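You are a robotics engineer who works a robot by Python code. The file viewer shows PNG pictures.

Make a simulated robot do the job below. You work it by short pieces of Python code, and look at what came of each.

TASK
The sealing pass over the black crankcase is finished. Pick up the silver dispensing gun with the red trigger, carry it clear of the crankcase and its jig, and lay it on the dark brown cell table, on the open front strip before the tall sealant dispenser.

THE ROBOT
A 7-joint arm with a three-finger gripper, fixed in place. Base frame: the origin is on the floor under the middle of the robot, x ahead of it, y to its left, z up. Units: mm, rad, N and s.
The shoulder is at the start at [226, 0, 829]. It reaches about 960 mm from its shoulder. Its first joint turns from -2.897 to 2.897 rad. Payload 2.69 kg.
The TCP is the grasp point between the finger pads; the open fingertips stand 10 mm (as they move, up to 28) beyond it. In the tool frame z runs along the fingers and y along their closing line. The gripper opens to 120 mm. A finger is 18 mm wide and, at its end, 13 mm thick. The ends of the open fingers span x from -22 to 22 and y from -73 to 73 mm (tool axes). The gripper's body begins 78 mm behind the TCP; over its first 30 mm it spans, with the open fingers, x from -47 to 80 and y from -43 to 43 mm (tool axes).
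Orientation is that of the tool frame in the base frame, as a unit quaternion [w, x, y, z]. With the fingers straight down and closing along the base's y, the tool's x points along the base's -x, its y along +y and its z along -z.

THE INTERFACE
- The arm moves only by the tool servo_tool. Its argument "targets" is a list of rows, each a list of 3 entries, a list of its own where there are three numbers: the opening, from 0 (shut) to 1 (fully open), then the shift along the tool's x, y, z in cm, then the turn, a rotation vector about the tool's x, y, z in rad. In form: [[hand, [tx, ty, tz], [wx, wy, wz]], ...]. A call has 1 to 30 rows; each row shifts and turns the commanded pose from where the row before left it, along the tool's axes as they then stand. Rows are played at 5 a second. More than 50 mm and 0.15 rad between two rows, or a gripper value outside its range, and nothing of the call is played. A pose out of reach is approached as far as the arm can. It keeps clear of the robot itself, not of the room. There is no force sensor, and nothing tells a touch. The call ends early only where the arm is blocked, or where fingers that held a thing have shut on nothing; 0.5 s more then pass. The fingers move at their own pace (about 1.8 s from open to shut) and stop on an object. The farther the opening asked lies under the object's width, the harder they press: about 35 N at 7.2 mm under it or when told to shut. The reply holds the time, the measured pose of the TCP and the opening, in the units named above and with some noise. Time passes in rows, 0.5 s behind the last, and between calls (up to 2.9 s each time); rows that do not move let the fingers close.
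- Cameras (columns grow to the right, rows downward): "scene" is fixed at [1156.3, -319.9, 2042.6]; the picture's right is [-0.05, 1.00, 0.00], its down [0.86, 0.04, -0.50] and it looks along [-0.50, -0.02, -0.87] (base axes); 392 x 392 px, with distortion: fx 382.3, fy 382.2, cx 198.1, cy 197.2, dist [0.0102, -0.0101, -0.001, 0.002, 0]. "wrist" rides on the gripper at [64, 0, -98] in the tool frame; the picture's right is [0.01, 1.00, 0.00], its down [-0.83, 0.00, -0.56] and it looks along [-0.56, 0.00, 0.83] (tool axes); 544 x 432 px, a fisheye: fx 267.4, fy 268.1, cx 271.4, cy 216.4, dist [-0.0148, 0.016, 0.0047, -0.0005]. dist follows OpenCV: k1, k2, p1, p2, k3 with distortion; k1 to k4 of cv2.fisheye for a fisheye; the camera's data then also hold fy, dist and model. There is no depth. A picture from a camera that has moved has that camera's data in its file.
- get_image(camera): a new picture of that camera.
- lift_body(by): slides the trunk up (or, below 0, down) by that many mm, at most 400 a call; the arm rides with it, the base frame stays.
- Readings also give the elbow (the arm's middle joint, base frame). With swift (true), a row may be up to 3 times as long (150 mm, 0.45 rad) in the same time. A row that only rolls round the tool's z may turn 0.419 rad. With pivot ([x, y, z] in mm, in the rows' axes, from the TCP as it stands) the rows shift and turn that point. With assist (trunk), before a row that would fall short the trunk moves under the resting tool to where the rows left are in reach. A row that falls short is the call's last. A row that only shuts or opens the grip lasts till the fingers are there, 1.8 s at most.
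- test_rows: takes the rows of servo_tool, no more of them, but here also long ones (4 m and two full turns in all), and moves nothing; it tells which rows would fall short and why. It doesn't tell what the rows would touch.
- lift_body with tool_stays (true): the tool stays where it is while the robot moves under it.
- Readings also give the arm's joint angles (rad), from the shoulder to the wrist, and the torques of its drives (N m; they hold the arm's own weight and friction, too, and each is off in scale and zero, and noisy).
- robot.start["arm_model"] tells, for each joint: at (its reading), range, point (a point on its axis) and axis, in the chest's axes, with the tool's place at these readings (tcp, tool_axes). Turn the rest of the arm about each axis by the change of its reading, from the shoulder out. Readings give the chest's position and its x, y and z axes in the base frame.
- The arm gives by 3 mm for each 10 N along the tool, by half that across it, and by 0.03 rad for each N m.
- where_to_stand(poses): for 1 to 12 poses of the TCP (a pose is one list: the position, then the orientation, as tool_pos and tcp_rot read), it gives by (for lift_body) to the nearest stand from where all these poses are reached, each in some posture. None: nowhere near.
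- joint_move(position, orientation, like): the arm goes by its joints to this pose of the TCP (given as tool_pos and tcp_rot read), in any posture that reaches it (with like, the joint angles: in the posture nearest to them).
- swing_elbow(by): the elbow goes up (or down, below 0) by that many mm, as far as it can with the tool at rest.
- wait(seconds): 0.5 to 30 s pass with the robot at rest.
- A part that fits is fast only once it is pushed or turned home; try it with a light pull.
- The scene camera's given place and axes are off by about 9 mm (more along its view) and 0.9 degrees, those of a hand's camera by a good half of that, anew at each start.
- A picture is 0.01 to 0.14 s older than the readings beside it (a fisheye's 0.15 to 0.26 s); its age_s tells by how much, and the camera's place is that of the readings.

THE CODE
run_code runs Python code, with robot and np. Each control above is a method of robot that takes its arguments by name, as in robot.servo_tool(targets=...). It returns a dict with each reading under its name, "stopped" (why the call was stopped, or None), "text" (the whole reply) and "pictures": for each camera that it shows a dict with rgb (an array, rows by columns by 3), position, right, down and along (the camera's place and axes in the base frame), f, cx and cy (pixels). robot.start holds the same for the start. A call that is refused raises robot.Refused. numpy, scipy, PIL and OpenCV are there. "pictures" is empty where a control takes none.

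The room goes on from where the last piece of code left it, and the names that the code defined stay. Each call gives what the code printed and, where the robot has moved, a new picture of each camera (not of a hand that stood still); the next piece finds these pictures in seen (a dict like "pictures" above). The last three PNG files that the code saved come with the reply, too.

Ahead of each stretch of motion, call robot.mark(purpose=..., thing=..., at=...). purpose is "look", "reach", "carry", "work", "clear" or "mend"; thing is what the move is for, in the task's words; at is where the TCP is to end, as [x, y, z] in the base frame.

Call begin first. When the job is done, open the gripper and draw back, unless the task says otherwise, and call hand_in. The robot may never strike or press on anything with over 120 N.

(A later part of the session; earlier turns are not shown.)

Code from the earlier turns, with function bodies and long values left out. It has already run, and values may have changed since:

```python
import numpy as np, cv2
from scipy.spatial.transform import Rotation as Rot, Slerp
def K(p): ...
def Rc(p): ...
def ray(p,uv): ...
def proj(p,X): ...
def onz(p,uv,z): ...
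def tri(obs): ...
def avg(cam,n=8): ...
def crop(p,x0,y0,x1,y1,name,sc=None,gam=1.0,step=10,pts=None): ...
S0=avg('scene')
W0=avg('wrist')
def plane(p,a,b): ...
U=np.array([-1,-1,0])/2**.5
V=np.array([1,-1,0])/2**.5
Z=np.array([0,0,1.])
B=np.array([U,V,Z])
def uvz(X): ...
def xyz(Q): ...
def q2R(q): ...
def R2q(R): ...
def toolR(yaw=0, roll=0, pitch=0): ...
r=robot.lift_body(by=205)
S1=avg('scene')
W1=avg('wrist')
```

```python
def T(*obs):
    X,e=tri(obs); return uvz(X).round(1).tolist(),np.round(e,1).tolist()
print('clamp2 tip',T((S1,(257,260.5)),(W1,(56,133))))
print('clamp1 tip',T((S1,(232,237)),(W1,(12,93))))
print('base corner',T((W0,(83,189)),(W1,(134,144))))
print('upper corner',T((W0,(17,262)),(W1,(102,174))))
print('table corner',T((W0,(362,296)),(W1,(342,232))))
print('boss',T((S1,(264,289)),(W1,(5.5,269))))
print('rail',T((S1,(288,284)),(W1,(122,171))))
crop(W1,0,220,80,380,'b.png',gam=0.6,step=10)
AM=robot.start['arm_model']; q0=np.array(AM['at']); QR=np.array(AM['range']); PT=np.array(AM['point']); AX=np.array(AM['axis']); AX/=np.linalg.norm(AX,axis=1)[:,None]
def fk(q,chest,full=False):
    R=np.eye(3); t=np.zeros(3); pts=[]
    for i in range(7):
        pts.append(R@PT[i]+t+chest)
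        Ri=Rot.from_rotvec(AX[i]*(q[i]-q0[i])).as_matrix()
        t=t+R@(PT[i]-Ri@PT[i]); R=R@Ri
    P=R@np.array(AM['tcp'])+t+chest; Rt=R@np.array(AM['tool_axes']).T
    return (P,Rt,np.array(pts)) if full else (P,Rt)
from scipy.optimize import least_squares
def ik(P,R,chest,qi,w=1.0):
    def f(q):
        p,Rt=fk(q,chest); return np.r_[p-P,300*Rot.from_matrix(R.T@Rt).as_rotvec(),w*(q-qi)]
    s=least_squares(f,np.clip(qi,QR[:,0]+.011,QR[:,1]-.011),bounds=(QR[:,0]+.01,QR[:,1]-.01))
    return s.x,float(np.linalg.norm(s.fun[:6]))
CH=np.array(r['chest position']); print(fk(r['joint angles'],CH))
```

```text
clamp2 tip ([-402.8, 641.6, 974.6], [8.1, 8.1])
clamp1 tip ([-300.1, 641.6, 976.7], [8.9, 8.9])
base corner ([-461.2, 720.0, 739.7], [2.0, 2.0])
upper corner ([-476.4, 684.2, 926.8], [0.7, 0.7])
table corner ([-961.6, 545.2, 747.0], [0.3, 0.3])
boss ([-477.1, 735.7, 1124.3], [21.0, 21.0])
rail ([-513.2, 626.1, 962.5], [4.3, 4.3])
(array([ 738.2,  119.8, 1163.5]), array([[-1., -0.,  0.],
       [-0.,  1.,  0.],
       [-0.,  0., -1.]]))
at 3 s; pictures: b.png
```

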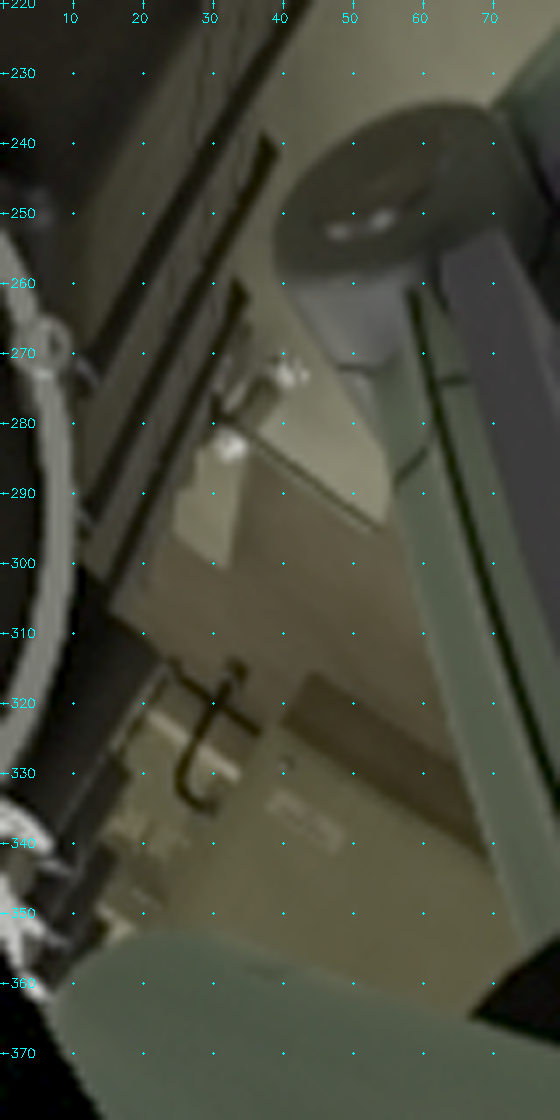

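```python
print('top corner',T((S1,(267,282)),(W1,(0,334))),T((S1,(264,289)),(W1,(3,338))))
for z in [1150,1180,1200,1230,1260]:
    print(z,uvz(onz(S1,[(123,227),(211,323),(156,265),(175,237),(193,221),(173,253)],z))[:,:2].round().tolist())
qc=np.array(r['joint angles'])
print(uvz([226,0,1034]))
for Q in [(-310,900,1200),(-310,900,1260),(-275,820,1200),(-275,820,1260)]:
  for roll in [0,10,20,30,40,50,60]:
    R=toolR(0,roll,0)
    if Q[1]<850: R=R@Rot.from_euler('z',-90,degrees=True).as_matrix()
    q,e=ik(xyz(Q),R,CH,np.array([.9,2,-1,.6,-1,1.5,0]),0.1)
    print(Q,roll,np.round(q,2).tolist(),round(e,1))
```

```text
top corner ([-496.1, 746.7, 1192.4], [2.1, 2.1]) ([-500.5, 762.9, 1190.9], [3.9, 3.9])
1150 [[-145.0, 900.0], [-473.0, 897.0], [-282.0, 902.0], [-257.0, 819.0], [-254.0, 754.0], [-286.0, 851.0]]
1180 [[-160.0, 905.0], [-477.0, 902.0], [-293.0, 906.0], [-268.0, 826.0], [-265.0, 764.0], [-297.0, 857.0]]
1200 [[-170.0, 908.0], [-479.0, 905.0], [-299.0, 910.0], [-275.0, 831.0], [-273.0, 771.0], [-303.0, 861.0]]
1230 [[-185.0, 913.0], [-483.0, 910.0], [-310.0, 914.0], [-287.0, 839.0], [-284.0, 780.0], [-314.0, 868.0]]
1260 [[-200.0, 917.0], [-487.0, 915.0], [-320.0, 919.0], [-298.0, 846.0], [-295.0, 790.0], [-324.0, 874.0]]
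[-159.8  159.8 1034. ]
(-310, 900, 1200) 0 [0.7, 2.07, -1.39, 0.2, -1.67, 1.88, -1.27] 107.1
(-310, 900, 1200) 10 [0.68, 2.07, -1.35, 0.2, -1.76, 1.78, -1.28] 76.0
(-310, 900, 1200) 20 [0.67, 2.08, -1.36, 0.2, -1.8, 1.68, -1.28] 44.5
(-310, 900, 1200) 30 [0.66, 2.09, -1.49, 0.2, -1.72, 1.57, -1.27] 12.9
(-310, 900, 1200) 40 [0.95, 2.12, -1.54, 0.71, -1.61, 1.41, -0.99] 0.0
(-310, 900, 1200) 50 [1.12, 2.13, -1.53, 1.03, -1.7, 1.24, -0.78] 0.0
(-310, 900, 1200) 60 [1.23, 2.14, -1.54, 1.25, -1.87, 1.11, -0.57] 0.0
(-310, 900, 1260) 0 [0.7, 2.13, -1.31, 0.2, -1.74, 1.9, -1.27] 132.0
(-310, 900, 1260) 10 [0.68, 2.13, -1.26, 0.2, -1.84, 1.81, -1.28] 101.0
(-310, 900, 1260) 20 [0.68, 2.14, -1.32, 0.2, -1.83, 1.7, -1.28] 69.6
(-310, 900, 1260) 30 [0.66, 2.14, -1.31, 0.2, -1.88, 1.6, -1.28] 37.9
(-310, 900, 1260) 40 [0.65, 2.14, -1.33, 0.2, -1.91, 1.5, -1.27] 6.2
(-310, 900, 1260) 50 [1.0, 2.15, -1.46, 0.79, -1.73, 1.34, -0.94] 0.0
(-310, 900, 1260) 60 [1.15, 2.15, -1.45, 1.07, -1.85, 1.19, -0.73] 0.0
(-275, 820, 1200) 0 [0.72, 2.15, -1.85, 0.2, -1.18, 2.0, -2.87] 47.8
(-275, 820, 1200) 10 [0.71, 2.11, -1.28, 0.2, -1.8, 1.96, -2.87] 17.7
(-275, 820, 1200) 20 [0.96, 2.15, -1.45, 0.62, -1.48, 1.79, -2.65] 0.0
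(-275, 820, 1200) 30 [1.17, 2.15, -1.38, 0.99, -1.5, 1.62, -2.47] 0.0
(-275, 820, 1200) 40 [1.31, 2.15, -1.35, 1.24, -1.57, 1.45, -2.33] 0.0
(-275, 820, 1200) 50 [1.42, 2.15, -1.34, 1.44, -1.7, 1.31, -2.19] 0.0
(-275, 820, 1200) 60 [1.5, 2.15, -1.35, 1.61, -1.88, 1.19, -2.02] 0.0
(-275, 820, 1260) 0 [0.77, 2.15, -1.37, 0.26, -1.61, 2.0, -2.82] 79.6
(-275, 820, 1260) 10 [0.7, 2.15, -0.97, 0.2, -2.11, 2.0, -2.88] 45.2
(-275, 820, 1260) 20 [0.68, 2.15, -0.8, 0.2, -2.34, 1.92, -2.91] 14.4
(-275, 820, 1260) 30 [0.99, 2.15, -1.23, 0.68, -1.71, 1.77, -2.63] 0.0
(-275, 820, 1260) 40 [1.19, 2.15, -1.24, 1.03, -1.67, 1.6, -2.45] 0.0
(-275, 820, 1260) 50 [1.33, 2.15, -1.23, 1.27, -1.73, 1.44, -2.31] 0.0
(-275, 820, 1260) 60 [1.44, 2.15, -1.24, 1.46, -1.86, 1.3, -2.16] 0.0
at 3 s; pictures: none, as the robot has not moved
```

```python
def pose(r): return np.array(r['tool_pos'],float),q2R(r['tcp_rot'])
def rows_from(P0,R0,poses):
    rows=[];P,R=P0,R0
    for g,Pn,Rn in poses:
        rows.append([float(g),(R.T@(Pn-P)/10).tolist(),Rot.from_matrix(R.T@Rn).as_rotvec().tolist()]);P,R=Pn,Rn
    return rows
def ease(n,a=0.25):
    t=(np.arange(n)+.5)/n; v=np.minimum(1,np.minimum(t,1-t)/a); v=np.sin(v*np.pi/2); return np.cumsum(v)/v.sum()
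def line(P0,R0,P1,R1,g0,g1,n):
    sl=Slerp([0,1],Rot.from_matrix([R0,R1]))
    return [(g0+(g1-g0)*s,P0+(P1-P0)*s,sl(min(s,1)).as_matrix()) for s in ease(n)]
def mx(rows): return max(np.linalg.norm(x[1]) for x in rows)*10,max(np.linalg.norm(x[2]) for x in rows)
P0,R0=pose(r)
P1=xyz((-345,745,1355)); R1=toolR(0,48,0)
ps=line(P0,R0,P1,R1,1,1,24); rows=rows_from(P0,R0,ps); print(mx(rows))
for g,P,R in ps[::3]: print(uvz(P),uvz(P+R@[0,-73,10]),uvz(P+R@[0,73,10]),uvz(P+R@[80,0,-98]))
print(robot.test_rows(targets=rows)['text'])
```

```text
(np.float64(22.767316157364125), np.float64(0.12345610133721761))
[-605.2  438.9 1164.5] [-552.9  489.8 1154.3] [-657.7  388.1 1154.7] [-548.9  381.2 1262. ]
[-581.5  466.9 1181.9] [-521.1  507.  1168.4] [-643.6  427.7 1175.5] [-529.7  395.  1272.2]
[-542.6  512.6 1210.3] [-474.9  532.7 1189.3] [-614.3  495.5 1212. ] [-505.3  421.  1289.2]
[-502.6  559.6 1239.6] [-435.6  558.6 1209. ] [-575.   566.4 1251.8] [-487.4  454.5 1308.4]
[-462.7  606.6 1268.9] [-404.5  586.7 1228.2] [-526.3  635.3 1292.4] [-473.9  496.8 1330.6]
[-422.7  653.6 1298.1] [-380.4  619.6 1248.3] [-469.5  699.1 1332.2] [-461.1  548.4 1357. ]
[-382.8  700.5 1327.3] [-361.2  659.1 1270.3] [-407.   755.6 1369.9] [-445.5  608.6 1387.6]
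[-351.8  737.  1350. ] [-347.9  695.  1289.5] [-356.3  793.6 1396.9] [-429.2  660.3 1414.4]
every row is in reach
at 3 s; pictures: scene, wrist
```

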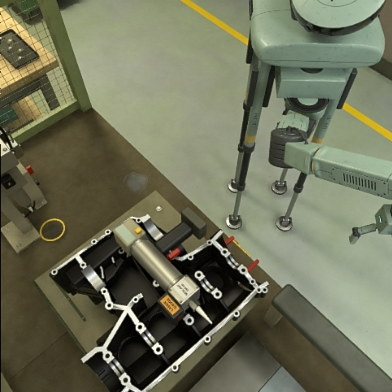

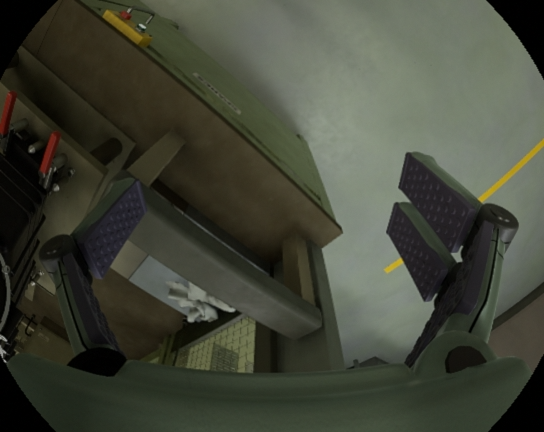

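```python
robot.mark(purpose="reach",thing="silver dispensing gun",at=P1.tolist())
r=robot.servo_tool(targets=rows); print(r['text']); CMD=(P1,R1)
S2=avg('scene'); W2=avg('wrist'); r2=r
crop(W2,0,0,544,432,'a.png',gam=0.65,step=20,sc=3)
```

```text
time: 8.4
tool_pos: [770.2, -283.5, 1354.7]
tcp_rot: [0.375, 0.844, 0.35, 0.158]
finger_gap: 120.0
joint angles: [1.0, 2.161, -0.937, 1.054, -2.018, 1.841, -0.815]
joint torques: [0.14, 15.3, 8.53, -0.1, -0.57, -1.25, -0.03]
elbow: [404.7, -227.2, 1248.6]
joints allow a turn about the tool's z of: [3.84, -2.094]
trunk travel left (down, up): [-611.0, 2.0]
chest position: [125.7, 0.2, 1034.0]
chest axes: [[1.0, 0.0, 0.0], [0.0, 1.0, 0.0], [0.0, 0.0, 1.0]]
at 8 s; pictures: scene, wrist, a.png
```

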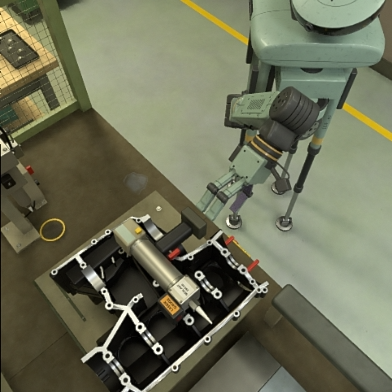

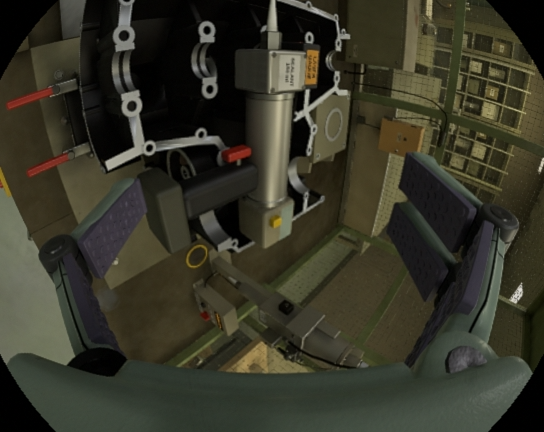

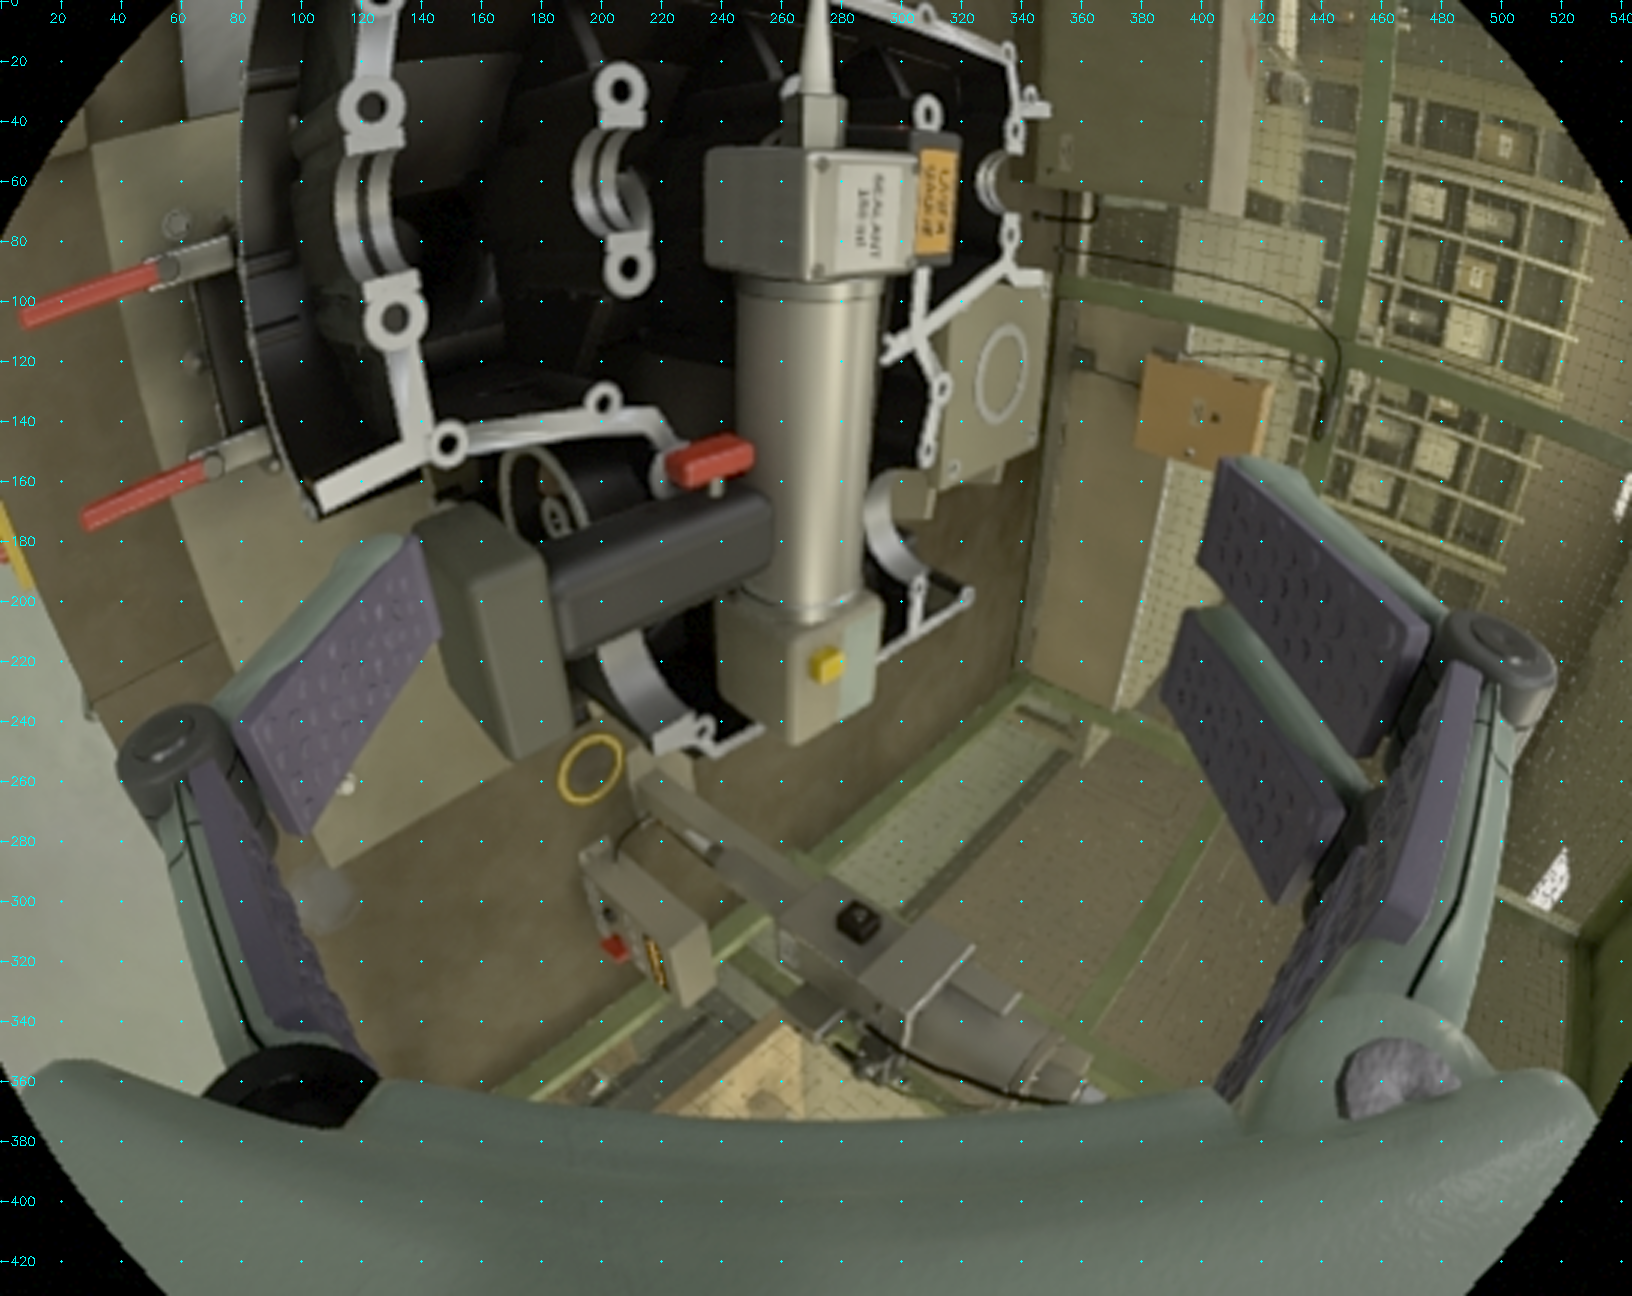

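```python
crop(W2,100,0,350,180,'a.png',gam=0.65,step=10,sc=6)
crop(W2,100,130,340,300,'b.png',gam=0.6,step=10,sc=6)
SA=dict(S0); SA['rgb']=np.mean([S0['rgb'],S1['rgb']],0).round().astype(np.uint8)
crop(SA,100,195,275,345,'c.png',gam=0.8,step=10,sc=8)
```

```text
at 8 s; pictures: a.png, b.png, c.png
```

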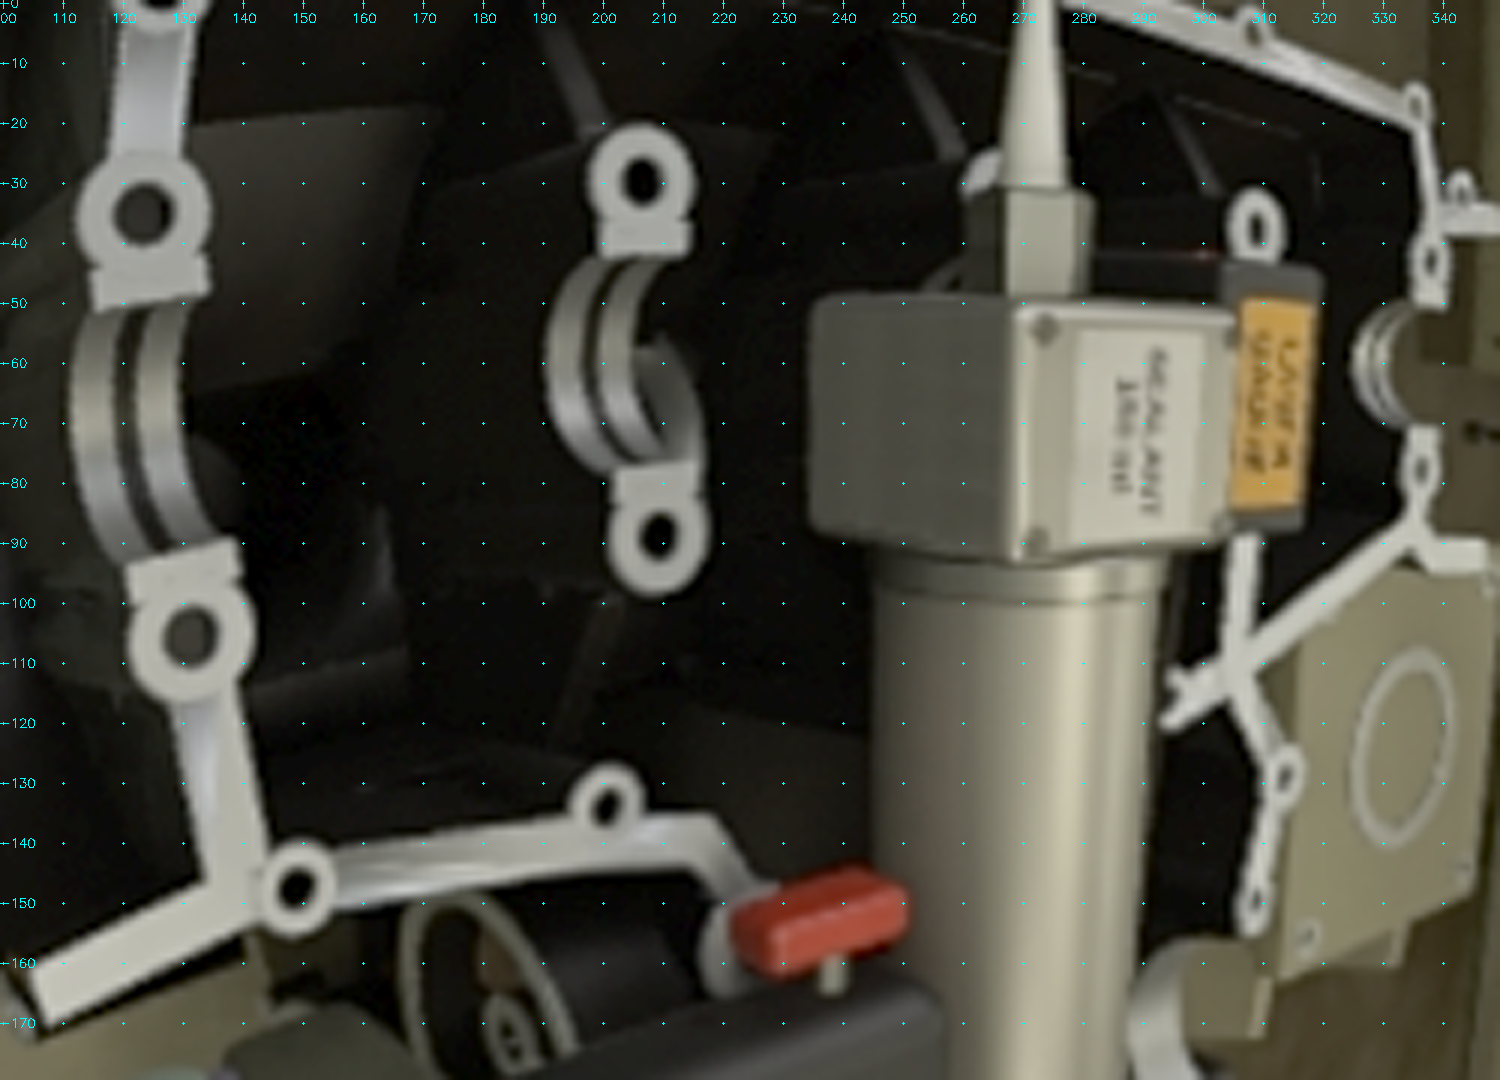

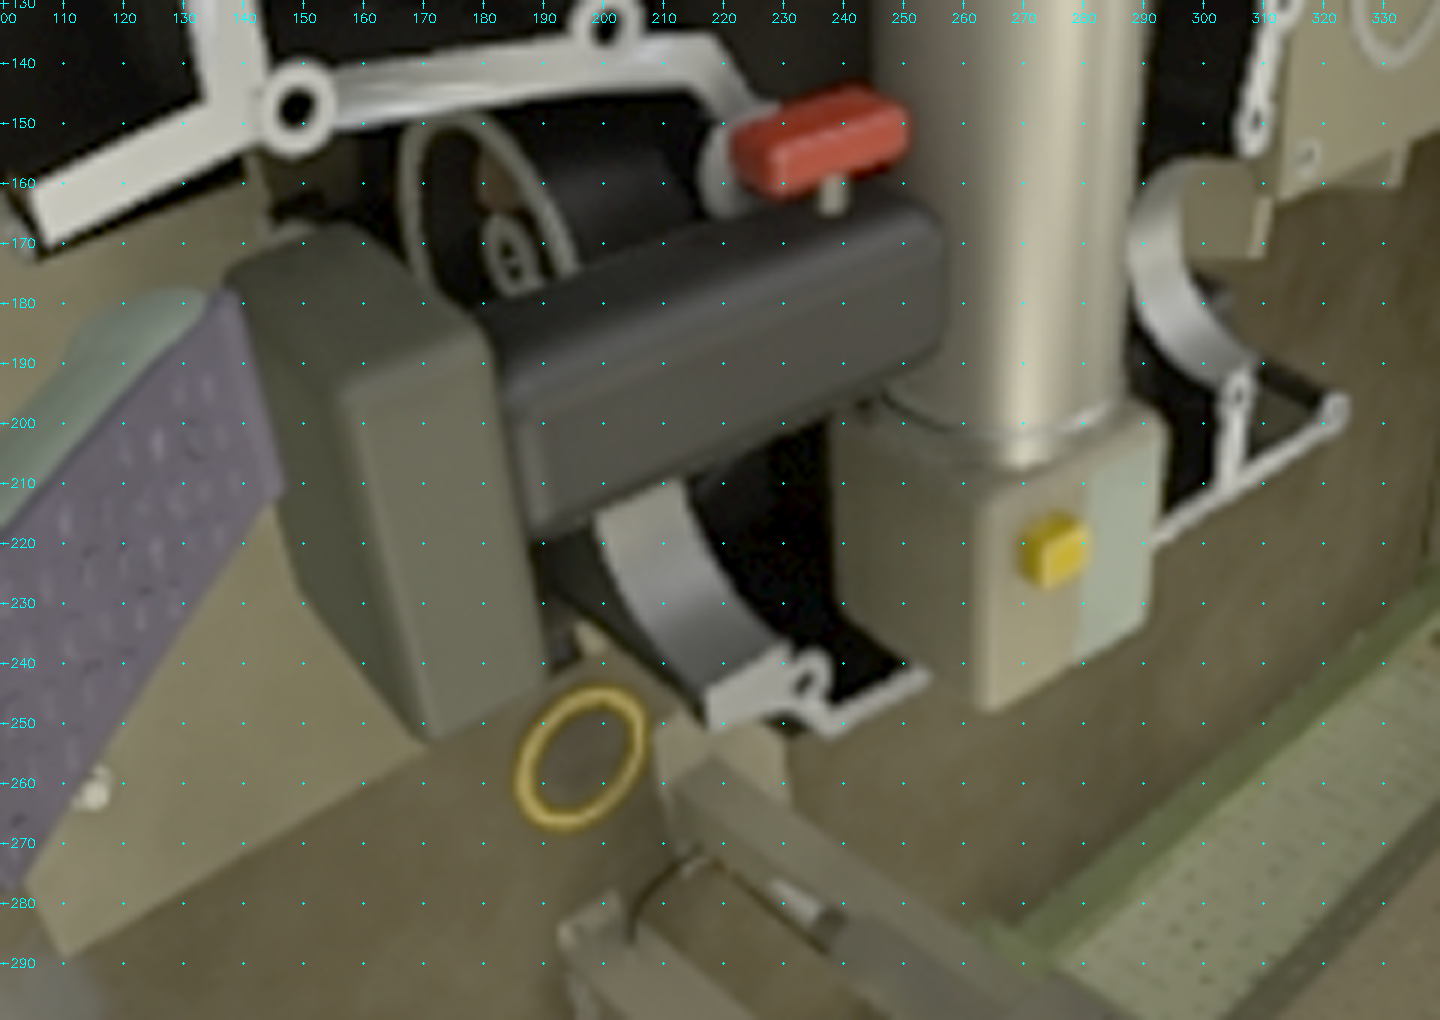

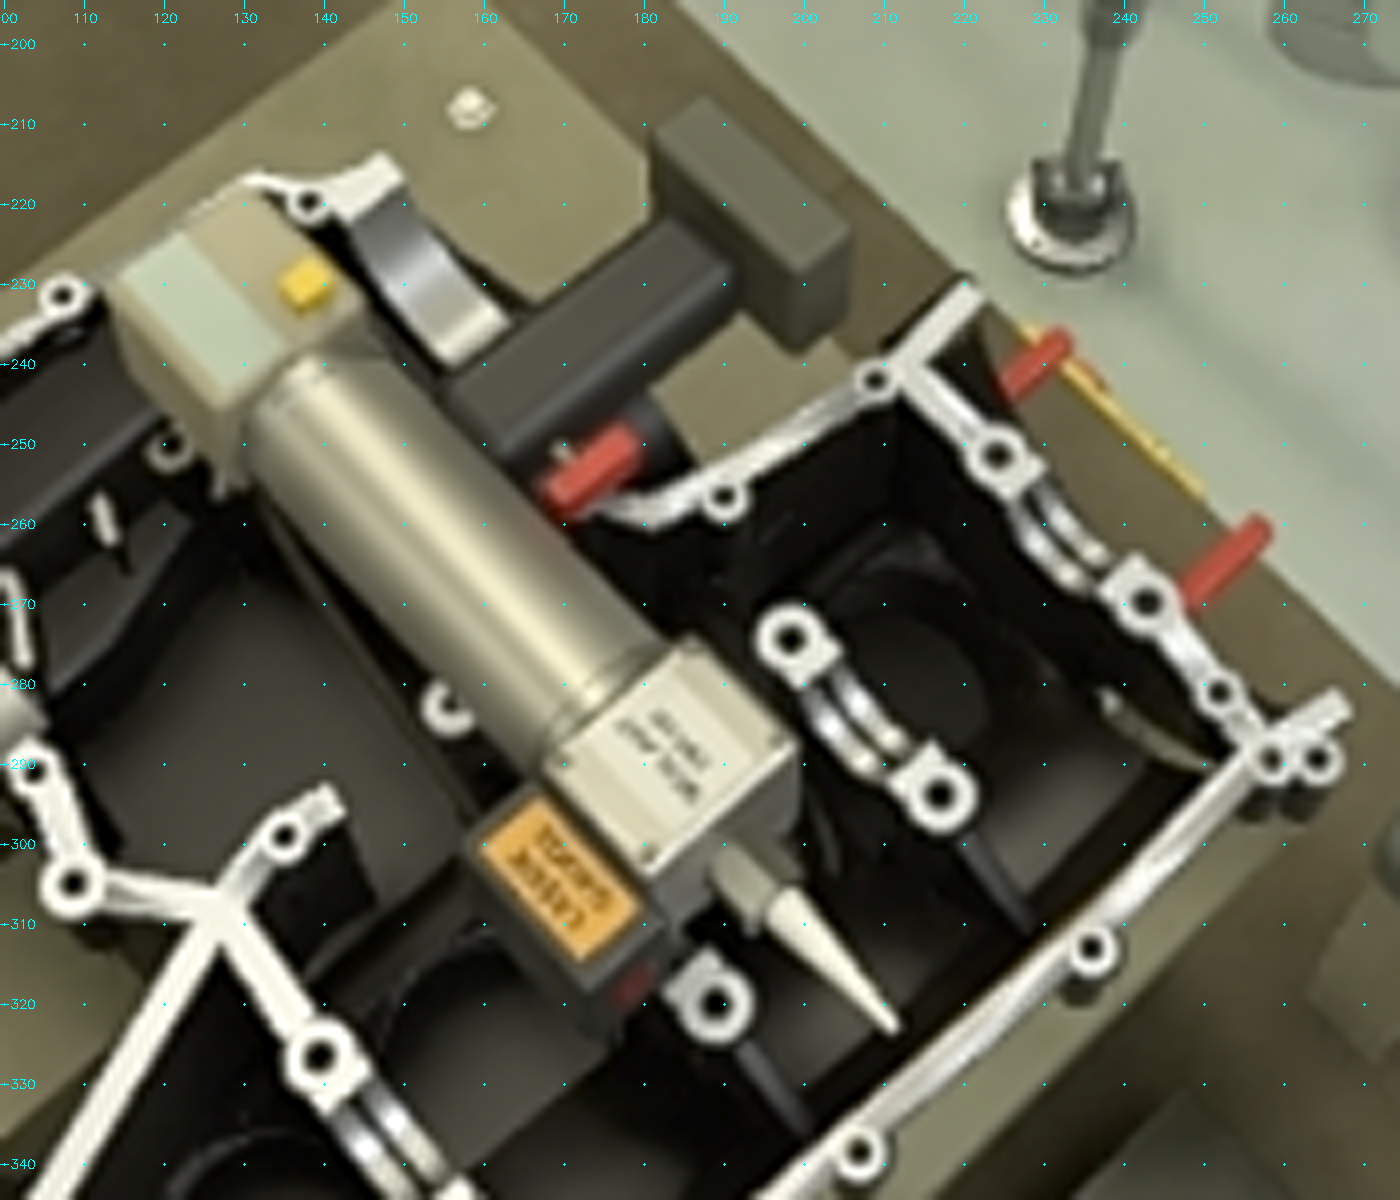

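```python
CAM={'S':S0,'W0':W0,'W1':W1,'W2':W2}
OBS={'h1':dict(S=(242.9,269.8),W2=(123.3,35.2)),'h2':dict(S=(224.1,251.3),W2=(131.3,105.5)),'h3':dict(S=(209,242),W2=(149,147.3)),
'h4':dict(S=(190,256.5),W2=(200.5,133.5)),'h5':dict(S=(198.4,274.4),W2=(209.3,88.8)),'h6':dict(S=(217,293.8),W2=(206.3,29.7)),
'h7':dict(S=(138,219.8),W2=(234,242.8)),'h8':dict(S=(108.6,304.9),W2=(313.5,128.8)),'h9':dict(S=(103.6,290.8),W2=(308.5,149.8)),
'h10':dict(S=(157.5,349),W2=(308.8,37.5)),'h11':dict(S=(82.5,264.3),W2=(305.7,195.3)),'h12':dict(S=(53.7,271.5),W2=(322,197.7)),
'h13':dict(S=(107,355.5),W2=(336.3,77.5)),'h14':dict(S=(125,380),W2=(338,43.2)),
'ring':dict(S=(52,229.3),W2=(196.3,255.8)),'bolt':dict(S=(158,208),W2=(115,261.5)),'bcorner':dict(S=(155.2,190),W2=(110.7,288.7)),
'cl2':dict(S=(257,260.5),W2=(8,106),W1=(56,133)),'cl1':dict(S=(232,237),W2=(28,173),W1=(12,93)),
'sA':dict(S=(196.6,287),W2=(273.5,54.2)),'sB':dict(S=(185.8,275.3),W2=(272.2,89.5)),'sC':dict(S=(180.5,301.5),W2=(304.5,55.3)),'sD':dict(S=(169.8,289.8),W2=(303,87)),
'ybtn':dict(S=(137.6,229.5),W2=(276.7,221.7)),'boxj':dict(S=(281,365.5),W0=(153.5,281.5)),
'bc2':dict(W0=(83,189),W1=(134,144)),'tc':dict(W0=(362,296),W1=(342,232)),'postf':dict(W0=(125,171),W1=(172,128))}
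def adj(p,x):
    q=dict(p);R=Rc(p); q['position']=p['position']+R@x[:3]; R=R@Rot.from_rotvec(x[3:6]).as_matrix()
    q['right'],q['down'],q['along']=R.T; return q
def bundle():
    names=list(OBS); wn=[c for c in CAM if c!='S']
    X0=np.array([tri([(CAM[c],uv) for c,uv in OBS[n].items()])[0] for n in names]); nc=12+6*len(wn)
    def cams(x):
        C={'S':adj(CAM['S'],x[:6])}
        for i,c in enumerate(wn): C[c]=adj(CAM[c],x[6:12]+x[12+6*i:18+6*i])
        return C
    sig=np.r_[[6,6,10,.01,.01,.01],[3.5,3.5,4.5,.006,.006,.006],np.tile([.7,.7,.7,.002,.002,.002],len(wn))]
    hi=[i for i,n in enumerate(names) if n[0]=='h']
    def f(x):
        C=cams(x);X=x[nc:].reshape(-1,3)
        res=[(proj(C[c],X[i])-uv)/(0.35 if n[0] in 'hsyr' else 0.8) for i,n in enumerate(names) for c,uv in OBS[n].items()]
        return np.r_[np.ravel(res),x[:nc]/sig,(X[hi,2]-X[hi,2].mean())/0.4]
    s=least_squares(f,np.r_[np.zeros(nc),X0.ravel()],x_scale=np.r_[sig,np.ones(X0.size)],loss='soft_l1',f_scale=2)
    cov=np.linalg.inv(s.jac.T@s.jac); sd=np.sqrt(np.diag(cov))[nc:].reshape(-1,3)
    print('cost',s.cost,'scene',s.x[:3],np.degrees(s.x[3:6]),'wrist',s.x[6:9],np.degrees(s.x[9:12]))
    C=cams(s.x);X=s.x[nc:].reshape(-1,3)
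    for i,n in enumerate(names): print(n,uvz(X[i]),sd[i],[round(float(np.linalg.norm(proj(C[c],X[i])-uv)),1) for c,uv in OBS[n].items()])
    return C,dict(zip(names,X)),s.x
C,PX,XB=bundle()
```

```text
cost 7.179926864242069 scene [4.  0.1 1.1] [0.6 0.2 0. ] wrist [2.3 3.2 5.3] [-0.1 -0.1  0.1]
h1 [-437.7  753.7 1190.8] [2.4 2.9 4.8] [0.1, 0.1]
h2 [-375.8  753.9 1190.8] [2.1 3.2 4.8] [0.1, 0.1]
h3 [-333.8  764.1 1190.9] [2.1 3.5 4.8] [0.1, 0.0]
h4 [-331.1  822.8 1190.8] [2.4 3.8 4.8] [0.2, 0.1]
h5 [-376.1  837.9 1190.8] [2.6 3.7 4.8] [0.2, 0.1]
h6 [-438.   837.6 1190.8] [2.9 3.4 4.8] [0.0, 0.0]
h7 [-170.   854.  1190.9] [2.4 5.1 4.8] [0.1, 0.1]
h8 [-294.  1032.6 1190.9] [3.7 5.5 4.8] [0.0, 0.0]
h9 [-260.3 1022.  1190.8] [3.5 5.7 4.8] [0.1, 0.1]
h10 [-438.6 1010.7 1190.8] [4.2 4.5 4.8] [0.2, 0.2]
h11 [-175.4 1022.2 1190.9] [3.3 6.3 4.8] [0.1, 0.1]
h12 [-145.6 1081.4 1190.9] [3.6 7.  4.8] [0.2, 0.2]
h13 [-377.3 1096.5 1190.9] [4.6 5.5 4.8] [0.0, 0.1]
h14 [-438.9 1096.8 1190.9] [4.9 5.1 4.8] [0.3, 0.3]
ring [ 240.1 1019.1  741.6] [ 5.1 11.7 11.1] [0.1, 0.1]
bolt [-51.3 720.9 934.3] [ 5.   6.8 11. ] [0.3, 0.2]
bcorner [  9.1 683.4 933.3] [ 6.3  7.2 11.2] [0.1, 0.0]
cl2 [-407.3  633.9  983.6] [1.7 2.8 6.8] [0.3, 0.2, 0.1]
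cl1 [-305.8  634.   984.2] [1.4 3.4 6.9] [0.1, 0.1, 0.1]
sA [-409.   872.7 1246.5] [3.  3.7 4.5] [0.2, 0.1]
sB [-374.   872.4 1245.3] [2.8 3.9 4.5] [0.2, 0.1]
sC [-409.4  918.7 1249.1] [3.3 3.9 4.4] [0.0, 0.0]
sD [-374.2  919.  1248. ] [3.2 4.2 4.5] [0.5, 0.2]
ybtn [-216.2  881.7 1244.7] [2.5 5.  4.5] [0.0, 0.0]
boxj [-651.4  750.2  783.9] [4.8 3.1 7.2] [0.3, 0.2]
bc2 [-467.1  724.   736.2] [4.1 7.5 9.7] [0.4, 0.5]
tc [-972.8  551.2  740.8] [8.8 5.  9.4] [0.1, 0.1]
postf [-517.9  627.   753.5] [ 3.7  5.8 10. ] [0.2, 0.3]
at 8 s; pictures: none, as the robot has not moved
```

```python
S,W=C['S'],C['W2']
for n,a,b in [('rear top -v+u',(130.5,218),(264,248)),('rear top -v-u',(144.5,232),(263.5,209)),('rear top +v-u',(127,245.5),(294,200)),('rear top +v+u',(113.5,230),(290.5,233)),
 ('bat top -v+u',(187.3,206.5),(171,253)),('bat top -v-u',(205.5,223.5),(157.5,194)),('bat top +v-u',(199.3,228.7),(180.5,184.5)),('bat top +v+u',(181,211.5),(190.5,243)),
 ('bat bot +v-u',(198.7,238.7),(156,166.5)),('bat bot -v-u',(205,233.5),(137,175)),
 ('trig end',(178.3,249),(228,158)),('trig stem',(169.8,251),(238,162)),
 ('laser lab -u+v',(172,314.8),(318.5,49.5)),('laser lab +u+v',(159.3,300.3),(315,83)),('laser lab -u-v',(179.7,308),(306.5,49)),
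 ('hand top bat +u',(183.5,222),(191,218)),('hand top bat -u',(189.5,228),(186,198)),
 ('ctl red',(28,166),(206,317)),('ctl knob',(37,182),(202,304)),('ctl foot',(46.5,201),(192.5,284)),('disp plate',(40,236),(209,251)),('disp plate2',(17.5,253),(229,250.5)),('knob',(7,180),(286,306))]:
    print(n,T((S,a),(W,b)))
zt=738
print('table edge',uvz(onz(S,[(92,107),(150,162),(281,287)],zt)))
print('fence foot',uvz(onz(S,[(83,112),(79,108.5),(20,143)],zt)))
print('stain',uvz(onz(S,[(135,182),(123,181),(147,181)],zt)),uvz(onz(W,(106,300),zt)))
print('ring',uvz(onz(S,[(52,229.3),(62,220)],zt)))
print('nozzle tip',uvz(onz(S,(211.3,323),1222)))
print('case outline',uvz(onz(S,[(131,216),(147,213.5),(220,229.5),(222.5,231.5),(180.5,260),(175,257.5),(162.5,234),(155.5,240.5),(155,282.5)],1191)))
print('case outline W',uvz(onz(W,[(218,135.5),(226,147),(213,144),(217,160),(155,141),(155,151)],1191)))
# barrel from silhouettes
def sil(p,a,b):
    n=np.cross(ray(p,a),ray(p,b)); n/=np.linalg.norm(n); return n,n@p['position']
PL=[sil(W,(245,101),(245.2,143)),sil(W,(293,101),(286.5,190)),sil(S,(150,241),(181,273)),sil(S,(132,254),(165,289.5))]
for u in [-360,-300,-240]:
    s_=least_squares(lambda x:[abs(n@xyz((u,x[0],x[1]))-d)-x[2] for n,d in PL],[896,1218,25]); print(u,s_.x,s_.fun)
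crop(W2,70,220,400,390,'a.png',gam=0.6,step=20,sc=4)
crop(S2,180,130,300,240,'b.png',gam=0.8,step=10,sc=9)
```

```text
rear top -v+u ([-173.3, 872.3, 1231.0], [0.9, 0.9])
rear top -v-u ([-229.6, 872.6, 1231.9], [3.3, 3.3])
rear top +v-u ([-228.2, 922.8, 1238.8], [0.9, 0.9])
rear top +v+u ([-174.0, 921.7, 1236.5], [1.5, 1.5])
bat top -v+u ([-238.5, 748.8, 1224.0], [0.6, 0.6])
bat top -v-u ([-304.3, 749.2, 1227.6], [0.2, 0.2])
bat top +v-u ([-305.7, 770.6, 1231.3], [0.2, 0.2])
bat top +v+u ([-240.2, 770.6, 1227.6], [0.6, 0.6])
bat bot +v-u ([-307.2, 772.7, 1178.1], [0.9, 0.9])
bat bot -v-u ([-306.3, 751.1, 1176.8], [0.4, 0.4])
trig end ([-305.7, 837.0, 1216.0], [0.4, 0.4])
trig stem ([-294.8, 853.8, 1211.7], [0.3, 0.3])
laser lab -u+v ([-417.7, 949.1, 1246.9], [0.1, 0.1])
laser lab +u+v ([-376.7, 949.0, 1243.9], [0.3, 0.3])
laser lab -u-v ([-417.1, 928.2, 1244.8], [0.2, 0.2])
hand top bat +u ([-261.2, 781.8, 1218.3], [1.3, 1.3])
hand top bat -u ([-282.7, 781.5, 1216.1], [0.7, 0.7])
ctl red ([479.5, 948.0, 826.1], [4.9, 4.9])
ctl knob ([407.7, 956.5, 811.1], [0.4, 0.4])
ctl foot ([356.8, 970.9, 745.3], [1.7, 1.7])
disp plate ([234.8, 1066.4, 759.8], [0.5, 0.5])
disp plate2 ([242.5, 1148.7, 778.1], [23.6, 23.6])
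knob ([193.3, 1038.7, 1148.8], [1.8, 1.8])
table edge [[ 659.8  551.7  738. ]
 [ 237.   549.5  738. ]
 [-487.7  548.7  738. ]]
fence foot [[661.8 599.6 738. ]
 [692.2 601.1 738. ]
 [694.1 901.8 738. ]]
stain [[200.1 657.2 738. ]
 [236.8 690.3 738. ]
 [171.  618.1 738. ]] [205.  653.3 738. ]
ring [[ 242.2 1019.1  738. ]
 [ 250.7  969.9  738. ]]
nozzle tip [-480.   896.6 1222. ]
case outline [[-149.9  860.2 1191. ]
 [-171.4  826.  1191. ]
 [-327.6  721.1 1191. ]
 [-335.7  720.3 1191. ]
 [-322.1  845.4 1191. ]
 [-308.6  850.8 1191. ]
 [-241.6  833.5 1191. ]
 [-243.5  857.2 1191. ]
 [-323.8  924.3 1191. ]]
case outline W [[-323.4  844.9 1191. ]
 [-307.3  854.9 1191. ]
 [-315.6  837.3 1191. ]
 [-295.7  840.8 1191. ]
 [-337.8  771.2 1191. ]
 [-328.4  769.5 1191. ]]
-360 [ 896.6 1219.    25.6] [ 0.7  0.7 -0.8 -0.6]
-300 [ 897.3 1215.6   25.6] [ 0.5  0.5 -0.6 -0.5]
-240 [ 898.  1212.1   25.6] [ 0.4  0.4 -0.4 -0.3]
at 8 s; pictures: a.png, b.png
```

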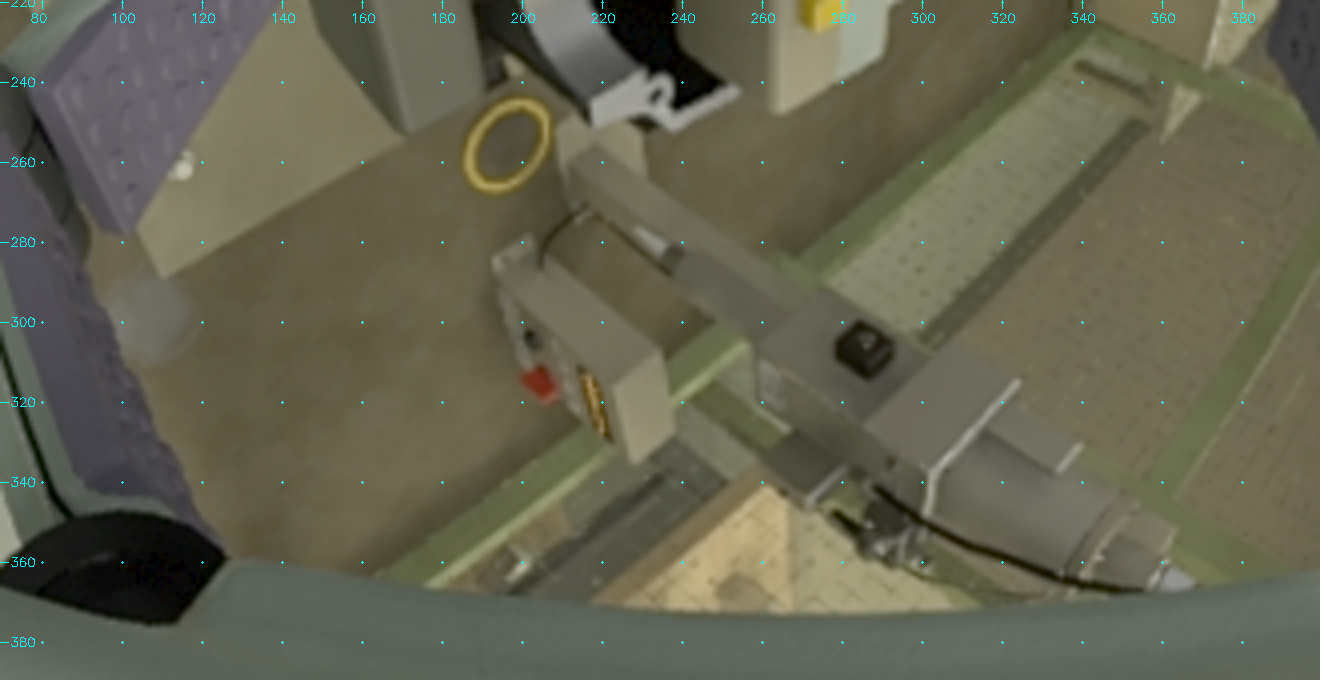

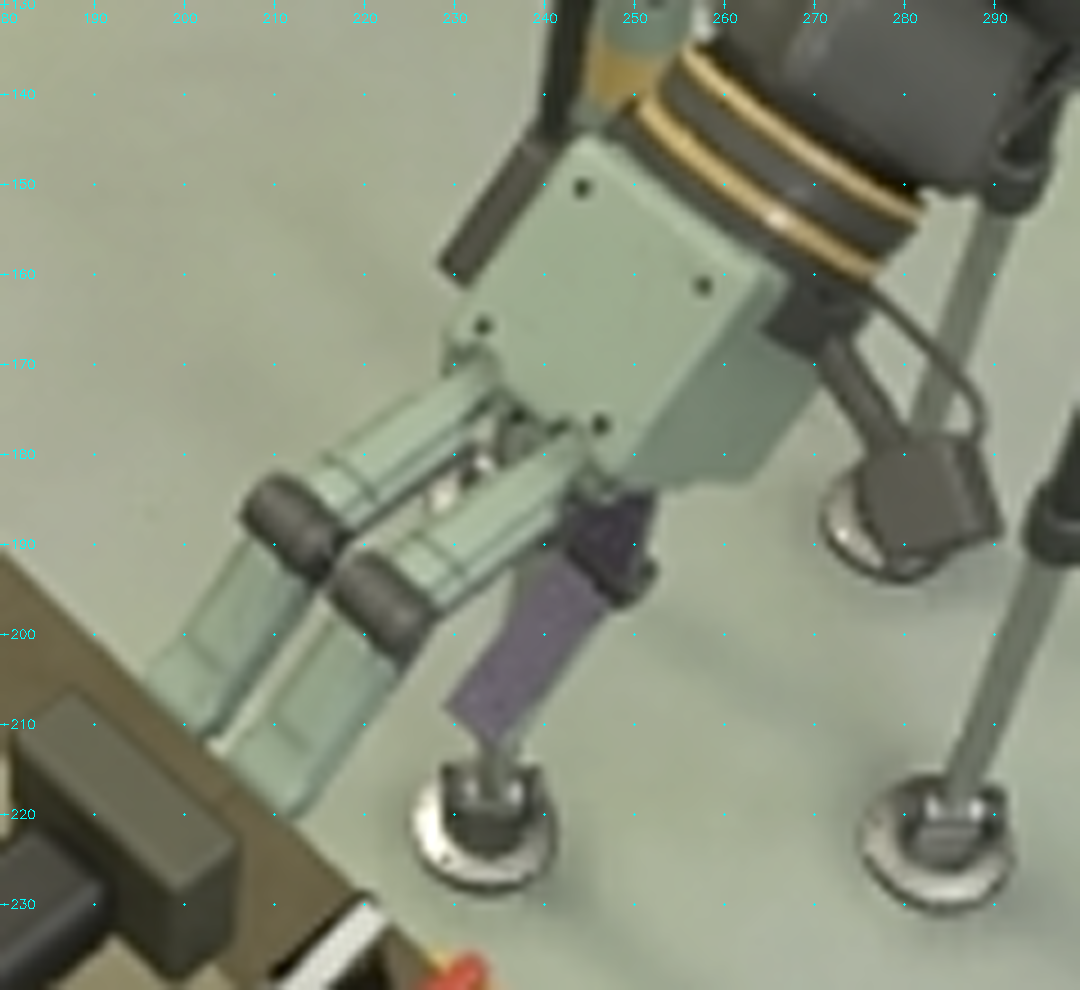

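```python
P2,R2=pose(r2)
def on_tool_y(p,P,R,uv,y):
    d=R.T@ray(p,uv); o=R.T@(p['position']-P); return o+d*(y-o[1])/d[1]
for nm,p in [('given',W2),('adj',W)]:
    print(nm,'single',[on_tool_y(p,P2,R2,uv,-60).round(1).tolist() for uv in [(138,180),(147,212),(101,279),(80,243)]])
    print(nm,'dbl1',[on_tool_y(p,P2,R2,uv,60).round(1).tolist() for uv in [(406,152),(398,187),(453,252),(472,210)]])
    print(nm,'dbl2',[on_tool_y(p,P2,R2,uv,60).round(1).tolist() for uv in [(394,203),(386,232),(425,301),(445,270)]])
print('feet',onz(S,[(234,222),(284,224),(233,186),(279,188)],10))
def RB(yaw,roll): return toolR(yaw,roll,0)@Rot.from_euler('z',90,degrees=True).as_matrix()
def test(way,P=None,R=None):
    P,R=(CMD if P is None else (P,R))
    return robot.test_rows(targets=rows_from(P,R,[(0.5,xyz(Q),Rr) for Q,Rr in way]))['text']
for roll in [22,25,28]:
    Rg=RB(0,roll); a=uvz(Rg[:,2]); G=np.array([-271,818,1207.])-11*a
    way=[(G-70*a,Rg),(G,Rg),(G+[0,0,30],Rg),(G+[0,-25,65],Rg),(G+[40,-120,65],Rg),((120,660,1280),Rg),((330,680,1230),Rg),((345,690,1000),Rg),((345,690,775),Rg)]
    print(roll,test(way))
```

```text
given single [[17.7, -60.0, 3.5], [-0.1, -60.0, 4.2], [2.2, -60.0, -43.4], [19.7, -60.0, -44.7]]
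given dbl1 [[31.2, 60.0, 5.0], [13.7, 60.0, 5.1], [16.1, 60.0, -44.0], [32.4, 60.0, -44.1]]
given dbl2 [[5.1, 60.0, 5.0], [-12.1, 60.0, 4.8], [-9.4, 60.0, -43.2], [8.5, 60.0, -44.5]]
adj single [[10.2, -60.0, 9.6], [-8.2, -60.0, 10.3], [-5.7, -60.0, -39.0], [12.4, -60.0, -40.2]]
adj dbl1 [[26.4, 60.0, 3.8], [9.5, 60.0, 3.8], [11.9, 60.0, -43.4], [27.6, 60.0, -43.5]]
adj dbl2 [[1.2, 60.0, 3.8], [-15.5, 60.0, 3.6], [-12.8, 60.0, -42.7], [4.5, 60.0, -43.9]]
feet [[ 113.3 -143.5   10. ]
 [ 113.   152.3   10. ]
 [-140.2 -148.9   10. ]
 [-138.4  138.6   10. ]]
22 would fall short: row 5, 6, 7, 8, 9 (row 5: joint 2, 5, 6 at its end (1 is at the shoulder); short by 101.0 mm and 0.0 rad; another posture of the arm reaches the last pose; with assist the robot looks for a place from which the rows are in reach)
25 would fall short: row 5, 6, 7, 8, 9 (row 5: the arm would meet the robot's body; short by 37.0 mm and 0.0 rad; another posture of the arm reaches the last pose; with assist the robot looks for a place from which the rows are in reach)
28 would fall short: row 5, 6, 7, 8, 9 (row 5: the arm would meet the robot's body; short by 30.0 mm and 0.0 rad; another posture of the arm reaches the last pose; with assist the robot looks for a place from which the rows are in reach)
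at 8 s; pictures: scene, wrist
```

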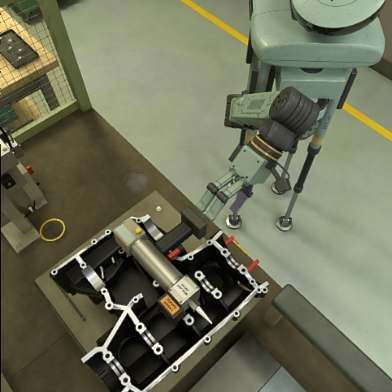

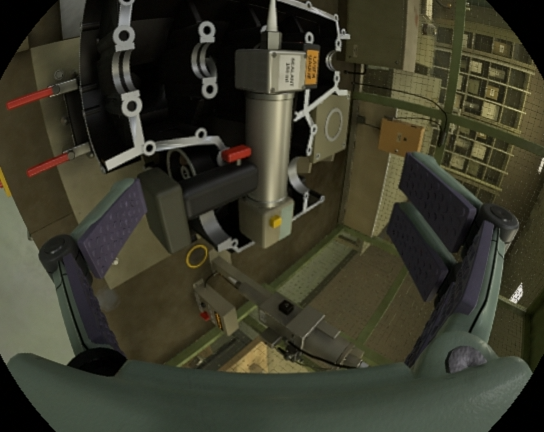

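```python
crop(W2,30,165,160,295,'a.png',gam=0.6,step=10,sc=9)
crop(W1,375,140,525,315,'b.png',gam=0.55,step=10,sc=7)
crop(W2,375,140,525,315,'c.png',gam=0.55,step=10,sc=7)
```

```text
at 8 s; pictures: a.png, b.png, c.png
```

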